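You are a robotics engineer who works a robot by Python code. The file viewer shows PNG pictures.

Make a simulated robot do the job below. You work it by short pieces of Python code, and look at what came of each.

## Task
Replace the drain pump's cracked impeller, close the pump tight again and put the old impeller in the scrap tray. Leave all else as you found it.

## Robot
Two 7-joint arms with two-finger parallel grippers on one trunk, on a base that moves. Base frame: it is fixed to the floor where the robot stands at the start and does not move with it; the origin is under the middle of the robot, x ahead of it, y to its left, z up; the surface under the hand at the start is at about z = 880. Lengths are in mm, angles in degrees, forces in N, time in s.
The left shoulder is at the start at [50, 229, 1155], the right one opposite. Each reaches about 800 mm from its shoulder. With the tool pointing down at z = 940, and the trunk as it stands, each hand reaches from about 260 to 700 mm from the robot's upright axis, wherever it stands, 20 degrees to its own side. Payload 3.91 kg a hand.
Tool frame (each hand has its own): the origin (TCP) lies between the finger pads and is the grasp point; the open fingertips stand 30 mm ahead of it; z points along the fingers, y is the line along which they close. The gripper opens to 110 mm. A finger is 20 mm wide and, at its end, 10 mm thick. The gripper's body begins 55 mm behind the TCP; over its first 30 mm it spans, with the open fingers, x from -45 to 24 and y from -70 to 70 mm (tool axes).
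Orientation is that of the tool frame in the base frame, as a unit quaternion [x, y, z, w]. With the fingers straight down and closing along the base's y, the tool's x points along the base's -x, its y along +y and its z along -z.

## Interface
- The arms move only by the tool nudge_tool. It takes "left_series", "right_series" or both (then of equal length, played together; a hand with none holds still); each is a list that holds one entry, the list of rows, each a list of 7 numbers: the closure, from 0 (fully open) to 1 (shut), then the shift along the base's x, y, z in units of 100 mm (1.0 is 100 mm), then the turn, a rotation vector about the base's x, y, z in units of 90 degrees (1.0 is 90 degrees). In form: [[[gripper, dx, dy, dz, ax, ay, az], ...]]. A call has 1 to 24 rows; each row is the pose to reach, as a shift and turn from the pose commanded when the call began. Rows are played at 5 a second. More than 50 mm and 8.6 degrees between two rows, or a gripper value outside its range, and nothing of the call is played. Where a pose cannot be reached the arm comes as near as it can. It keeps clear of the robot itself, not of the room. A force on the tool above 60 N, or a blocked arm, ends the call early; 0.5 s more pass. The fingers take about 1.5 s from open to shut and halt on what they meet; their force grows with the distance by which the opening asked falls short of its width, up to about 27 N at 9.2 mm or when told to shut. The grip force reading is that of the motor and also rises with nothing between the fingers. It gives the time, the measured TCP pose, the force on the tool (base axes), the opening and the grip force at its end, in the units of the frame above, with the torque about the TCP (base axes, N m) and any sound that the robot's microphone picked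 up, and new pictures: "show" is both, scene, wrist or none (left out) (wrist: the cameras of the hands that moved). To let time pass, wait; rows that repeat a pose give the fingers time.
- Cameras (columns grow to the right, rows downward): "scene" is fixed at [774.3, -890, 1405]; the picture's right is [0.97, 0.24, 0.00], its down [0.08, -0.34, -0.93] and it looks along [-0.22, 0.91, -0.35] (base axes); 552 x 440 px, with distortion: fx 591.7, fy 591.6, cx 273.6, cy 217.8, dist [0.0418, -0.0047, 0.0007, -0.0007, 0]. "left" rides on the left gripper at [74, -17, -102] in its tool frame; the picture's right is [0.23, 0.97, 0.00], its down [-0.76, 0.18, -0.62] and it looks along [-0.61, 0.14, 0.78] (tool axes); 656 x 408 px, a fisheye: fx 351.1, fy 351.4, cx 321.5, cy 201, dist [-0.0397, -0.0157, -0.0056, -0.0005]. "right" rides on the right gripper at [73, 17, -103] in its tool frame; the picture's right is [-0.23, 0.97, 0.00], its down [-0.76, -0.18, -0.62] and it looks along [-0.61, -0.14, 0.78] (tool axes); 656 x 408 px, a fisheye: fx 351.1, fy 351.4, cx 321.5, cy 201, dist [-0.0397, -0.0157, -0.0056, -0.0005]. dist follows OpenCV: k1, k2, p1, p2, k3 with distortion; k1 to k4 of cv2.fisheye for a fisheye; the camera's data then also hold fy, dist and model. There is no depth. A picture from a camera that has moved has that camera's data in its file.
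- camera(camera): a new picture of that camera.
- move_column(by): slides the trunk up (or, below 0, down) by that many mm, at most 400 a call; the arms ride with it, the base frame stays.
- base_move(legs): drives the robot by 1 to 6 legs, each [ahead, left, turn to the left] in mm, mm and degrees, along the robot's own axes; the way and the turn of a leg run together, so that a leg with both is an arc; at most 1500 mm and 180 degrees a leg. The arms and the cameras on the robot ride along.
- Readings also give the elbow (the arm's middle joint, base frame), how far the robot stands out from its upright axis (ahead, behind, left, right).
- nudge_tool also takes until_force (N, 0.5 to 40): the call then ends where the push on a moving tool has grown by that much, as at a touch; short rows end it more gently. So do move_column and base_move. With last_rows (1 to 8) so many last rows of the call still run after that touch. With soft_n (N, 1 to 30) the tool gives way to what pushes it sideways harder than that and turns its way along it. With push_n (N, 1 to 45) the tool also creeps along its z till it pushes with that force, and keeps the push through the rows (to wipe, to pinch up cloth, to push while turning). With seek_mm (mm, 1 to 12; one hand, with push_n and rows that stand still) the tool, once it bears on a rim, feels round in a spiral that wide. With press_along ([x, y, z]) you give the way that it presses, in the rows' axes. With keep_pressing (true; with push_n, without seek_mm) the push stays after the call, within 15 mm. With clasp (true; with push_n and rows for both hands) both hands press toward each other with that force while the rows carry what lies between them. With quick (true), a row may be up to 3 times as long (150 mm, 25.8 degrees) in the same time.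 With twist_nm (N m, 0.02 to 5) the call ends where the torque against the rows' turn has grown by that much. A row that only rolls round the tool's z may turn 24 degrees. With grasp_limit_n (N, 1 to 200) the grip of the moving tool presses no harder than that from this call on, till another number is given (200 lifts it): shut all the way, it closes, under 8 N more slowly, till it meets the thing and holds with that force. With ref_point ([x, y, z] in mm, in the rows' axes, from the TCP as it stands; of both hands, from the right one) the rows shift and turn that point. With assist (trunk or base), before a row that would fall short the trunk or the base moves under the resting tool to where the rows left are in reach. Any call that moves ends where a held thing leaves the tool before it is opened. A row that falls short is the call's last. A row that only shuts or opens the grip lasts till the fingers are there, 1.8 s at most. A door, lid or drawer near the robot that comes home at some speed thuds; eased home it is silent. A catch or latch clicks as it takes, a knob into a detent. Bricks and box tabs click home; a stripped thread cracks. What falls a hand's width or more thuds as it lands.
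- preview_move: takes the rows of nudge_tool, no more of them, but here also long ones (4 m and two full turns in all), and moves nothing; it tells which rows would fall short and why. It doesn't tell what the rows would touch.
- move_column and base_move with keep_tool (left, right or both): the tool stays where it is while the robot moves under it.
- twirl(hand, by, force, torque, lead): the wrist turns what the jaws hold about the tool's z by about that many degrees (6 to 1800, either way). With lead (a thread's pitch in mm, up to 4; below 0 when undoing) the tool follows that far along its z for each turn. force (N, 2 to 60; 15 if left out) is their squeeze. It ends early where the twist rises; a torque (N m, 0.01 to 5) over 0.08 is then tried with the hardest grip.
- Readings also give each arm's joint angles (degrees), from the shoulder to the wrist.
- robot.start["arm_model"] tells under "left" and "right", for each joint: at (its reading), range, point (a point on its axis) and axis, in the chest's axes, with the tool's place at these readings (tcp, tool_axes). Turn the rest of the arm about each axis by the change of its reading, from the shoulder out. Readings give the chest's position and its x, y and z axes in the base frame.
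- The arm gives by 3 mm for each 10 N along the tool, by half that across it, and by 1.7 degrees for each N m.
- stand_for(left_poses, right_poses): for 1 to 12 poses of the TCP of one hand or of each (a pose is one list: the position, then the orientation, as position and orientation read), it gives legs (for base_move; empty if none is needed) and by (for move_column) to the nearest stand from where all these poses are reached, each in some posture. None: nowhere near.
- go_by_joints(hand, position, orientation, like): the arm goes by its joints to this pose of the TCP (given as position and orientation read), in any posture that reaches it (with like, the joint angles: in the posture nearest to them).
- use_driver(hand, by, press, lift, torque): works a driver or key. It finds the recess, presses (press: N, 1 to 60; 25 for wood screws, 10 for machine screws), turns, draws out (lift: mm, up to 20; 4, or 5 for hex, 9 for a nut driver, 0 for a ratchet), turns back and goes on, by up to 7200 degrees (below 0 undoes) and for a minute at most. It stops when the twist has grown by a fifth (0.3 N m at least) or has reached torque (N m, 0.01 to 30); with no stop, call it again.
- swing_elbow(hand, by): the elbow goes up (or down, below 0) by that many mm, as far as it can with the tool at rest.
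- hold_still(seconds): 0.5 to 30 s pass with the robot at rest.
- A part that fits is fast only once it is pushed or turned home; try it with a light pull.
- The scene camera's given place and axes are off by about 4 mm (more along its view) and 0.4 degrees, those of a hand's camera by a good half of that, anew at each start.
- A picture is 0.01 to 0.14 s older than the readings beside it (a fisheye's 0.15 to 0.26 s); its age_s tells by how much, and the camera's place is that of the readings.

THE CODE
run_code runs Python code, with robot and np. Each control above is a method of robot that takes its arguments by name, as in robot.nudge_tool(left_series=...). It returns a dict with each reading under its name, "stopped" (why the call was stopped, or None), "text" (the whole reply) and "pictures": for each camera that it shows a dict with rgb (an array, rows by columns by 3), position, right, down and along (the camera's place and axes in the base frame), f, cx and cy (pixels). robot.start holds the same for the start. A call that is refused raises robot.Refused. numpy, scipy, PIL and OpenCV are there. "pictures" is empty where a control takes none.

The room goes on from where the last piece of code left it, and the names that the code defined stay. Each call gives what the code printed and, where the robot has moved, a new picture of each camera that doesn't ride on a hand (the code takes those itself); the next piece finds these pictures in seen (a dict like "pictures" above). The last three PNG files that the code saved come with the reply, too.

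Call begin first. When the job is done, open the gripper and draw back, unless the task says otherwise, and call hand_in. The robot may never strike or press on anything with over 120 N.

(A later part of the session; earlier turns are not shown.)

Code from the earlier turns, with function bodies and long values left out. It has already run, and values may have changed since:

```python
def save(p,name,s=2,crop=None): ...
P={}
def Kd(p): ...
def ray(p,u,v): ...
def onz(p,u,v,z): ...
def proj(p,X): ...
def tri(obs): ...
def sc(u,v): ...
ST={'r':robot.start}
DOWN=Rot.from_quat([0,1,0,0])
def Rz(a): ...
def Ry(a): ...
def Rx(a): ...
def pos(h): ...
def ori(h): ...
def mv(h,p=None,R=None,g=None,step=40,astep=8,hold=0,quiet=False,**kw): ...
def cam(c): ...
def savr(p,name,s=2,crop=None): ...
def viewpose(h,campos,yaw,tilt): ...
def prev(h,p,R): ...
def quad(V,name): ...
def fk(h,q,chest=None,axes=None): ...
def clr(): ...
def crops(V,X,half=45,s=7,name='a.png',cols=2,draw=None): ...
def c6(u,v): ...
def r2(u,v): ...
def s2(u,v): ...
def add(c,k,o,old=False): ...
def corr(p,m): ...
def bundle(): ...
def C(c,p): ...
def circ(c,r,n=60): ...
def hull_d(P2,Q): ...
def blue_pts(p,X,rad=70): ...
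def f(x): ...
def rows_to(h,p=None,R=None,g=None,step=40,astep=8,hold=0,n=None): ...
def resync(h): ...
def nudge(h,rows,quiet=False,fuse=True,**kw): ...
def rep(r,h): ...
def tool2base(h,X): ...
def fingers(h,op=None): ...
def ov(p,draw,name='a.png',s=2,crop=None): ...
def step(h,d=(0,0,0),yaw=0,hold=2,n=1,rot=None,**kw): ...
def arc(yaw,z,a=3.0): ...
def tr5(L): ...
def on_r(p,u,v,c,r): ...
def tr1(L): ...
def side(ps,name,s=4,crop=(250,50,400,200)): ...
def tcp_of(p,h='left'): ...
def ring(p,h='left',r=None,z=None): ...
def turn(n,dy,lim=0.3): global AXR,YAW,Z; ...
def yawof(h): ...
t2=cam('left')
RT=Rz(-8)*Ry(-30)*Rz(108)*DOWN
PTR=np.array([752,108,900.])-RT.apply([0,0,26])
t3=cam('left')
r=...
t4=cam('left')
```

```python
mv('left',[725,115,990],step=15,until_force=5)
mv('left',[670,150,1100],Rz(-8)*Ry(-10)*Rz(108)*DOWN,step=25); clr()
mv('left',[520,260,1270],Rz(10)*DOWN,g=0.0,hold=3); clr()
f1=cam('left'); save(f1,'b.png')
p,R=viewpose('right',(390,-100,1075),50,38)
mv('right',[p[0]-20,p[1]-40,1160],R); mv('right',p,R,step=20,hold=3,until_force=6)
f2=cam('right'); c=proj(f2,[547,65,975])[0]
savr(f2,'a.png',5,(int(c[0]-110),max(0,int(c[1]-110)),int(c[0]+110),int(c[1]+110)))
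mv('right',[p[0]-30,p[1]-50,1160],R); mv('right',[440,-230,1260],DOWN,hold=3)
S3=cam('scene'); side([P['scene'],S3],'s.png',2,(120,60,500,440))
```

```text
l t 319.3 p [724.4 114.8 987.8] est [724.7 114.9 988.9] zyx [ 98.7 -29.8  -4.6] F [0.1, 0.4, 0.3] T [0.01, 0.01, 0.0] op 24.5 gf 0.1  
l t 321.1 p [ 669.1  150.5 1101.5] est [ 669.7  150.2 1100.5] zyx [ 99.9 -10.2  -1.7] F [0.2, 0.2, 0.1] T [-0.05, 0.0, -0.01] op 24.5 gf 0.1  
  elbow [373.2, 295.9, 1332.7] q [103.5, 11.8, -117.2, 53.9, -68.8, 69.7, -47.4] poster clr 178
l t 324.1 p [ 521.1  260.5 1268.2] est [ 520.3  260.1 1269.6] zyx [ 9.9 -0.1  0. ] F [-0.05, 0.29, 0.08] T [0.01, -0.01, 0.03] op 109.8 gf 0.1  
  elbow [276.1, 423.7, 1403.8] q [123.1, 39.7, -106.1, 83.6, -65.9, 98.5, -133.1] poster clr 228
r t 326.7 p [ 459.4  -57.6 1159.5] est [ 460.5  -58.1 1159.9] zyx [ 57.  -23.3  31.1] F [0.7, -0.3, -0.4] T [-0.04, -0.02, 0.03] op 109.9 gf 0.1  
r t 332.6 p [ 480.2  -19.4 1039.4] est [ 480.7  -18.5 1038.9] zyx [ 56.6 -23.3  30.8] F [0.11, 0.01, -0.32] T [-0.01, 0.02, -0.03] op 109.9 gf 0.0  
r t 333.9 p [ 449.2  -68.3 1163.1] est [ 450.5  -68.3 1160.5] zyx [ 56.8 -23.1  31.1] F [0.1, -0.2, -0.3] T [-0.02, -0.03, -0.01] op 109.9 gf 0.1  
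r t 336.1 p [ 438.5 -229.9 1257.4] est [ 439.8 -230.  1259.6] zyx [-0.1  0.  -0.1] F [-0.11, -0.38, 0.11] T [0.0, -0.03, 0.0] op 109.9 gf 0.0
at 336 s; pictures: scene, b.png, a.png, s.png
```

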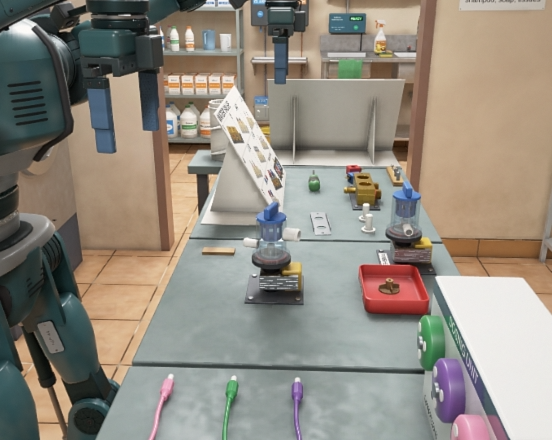

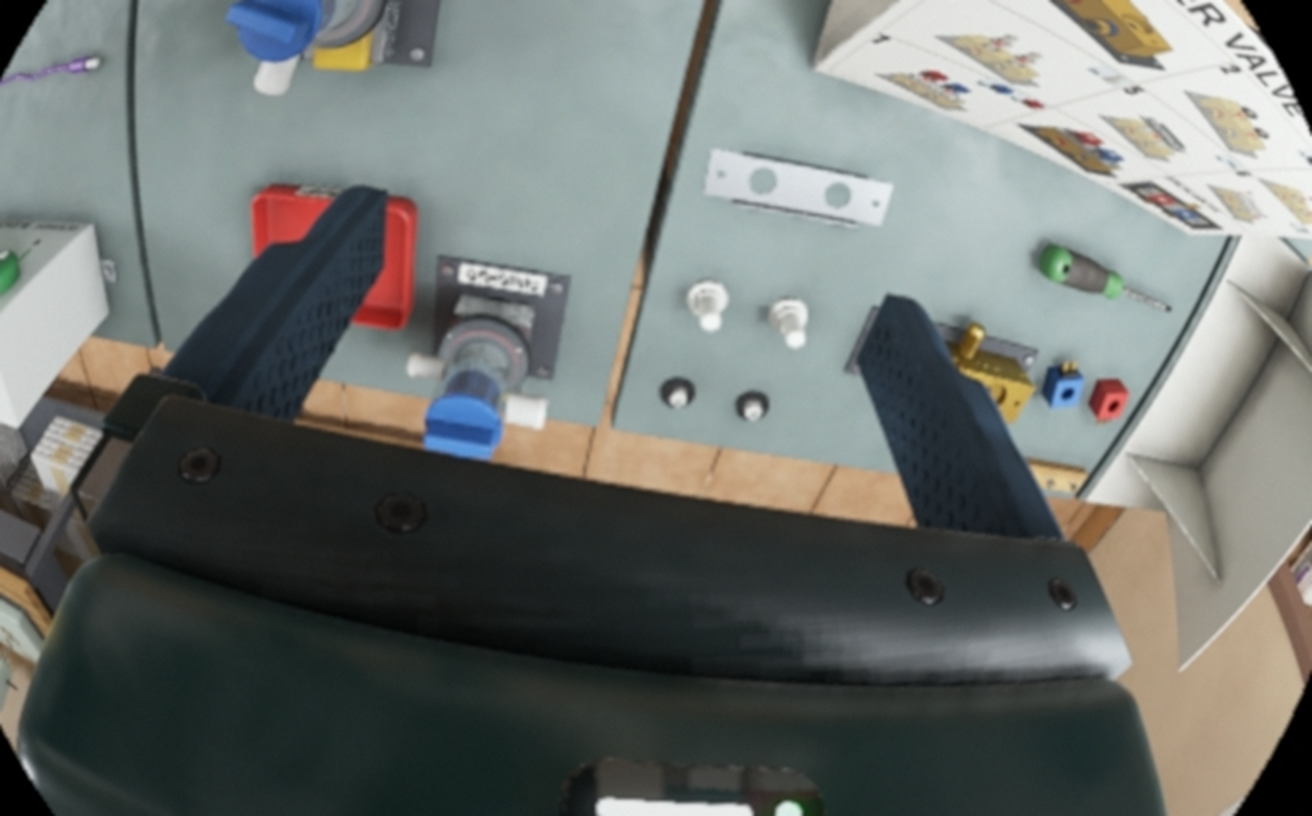

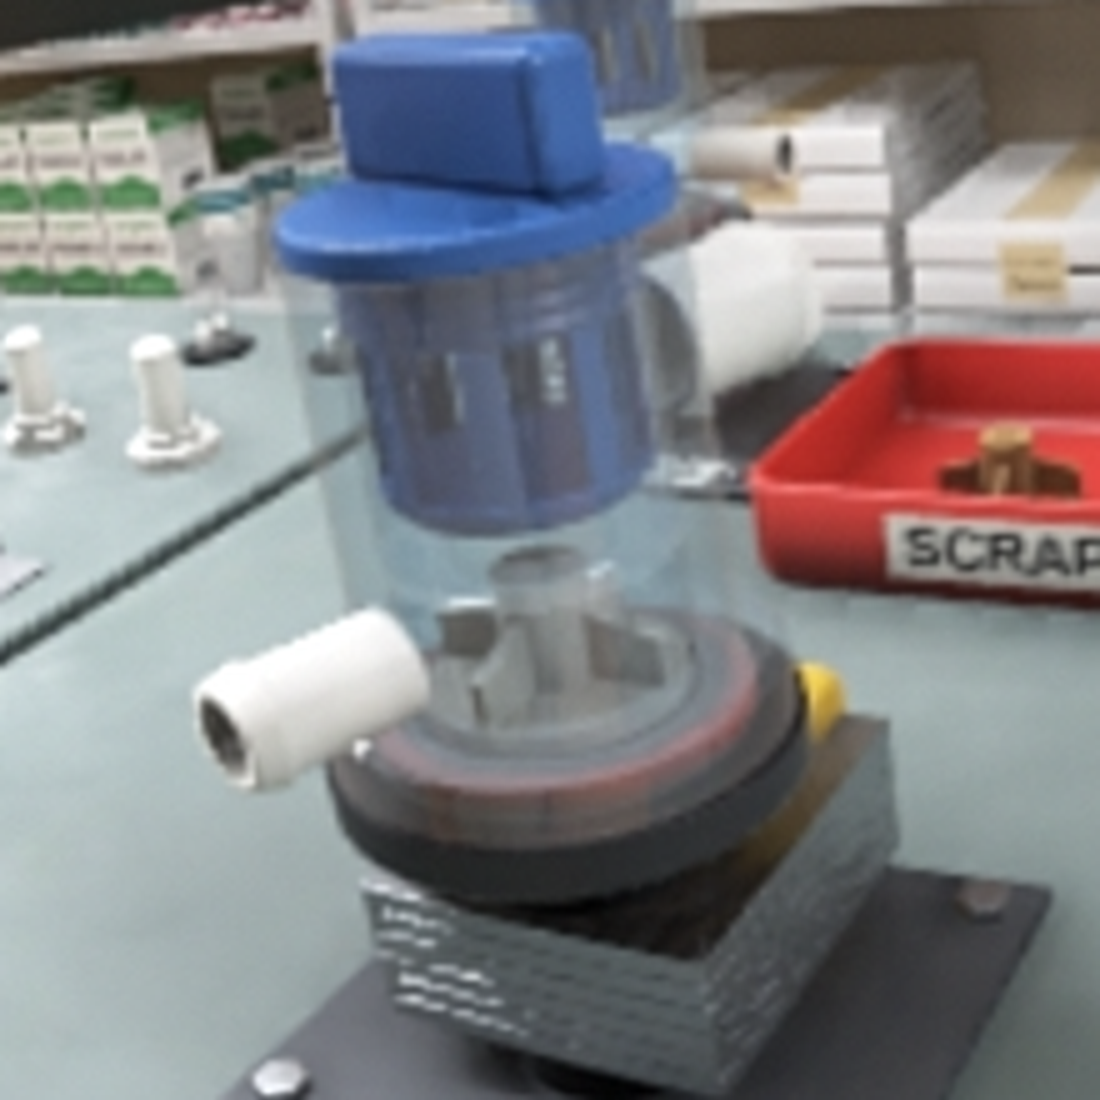

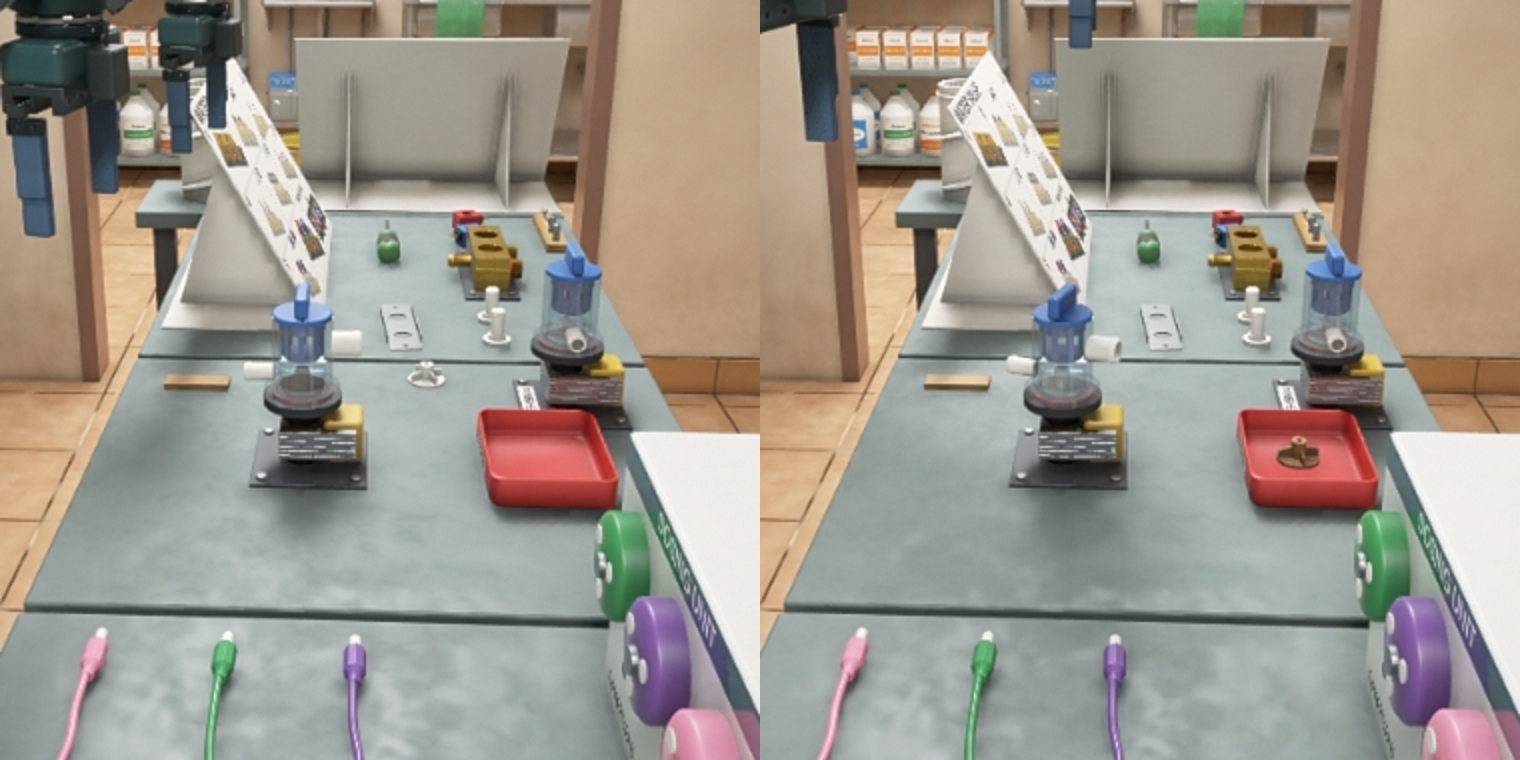

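Request:
hand_in()

```text
Handed in.
```

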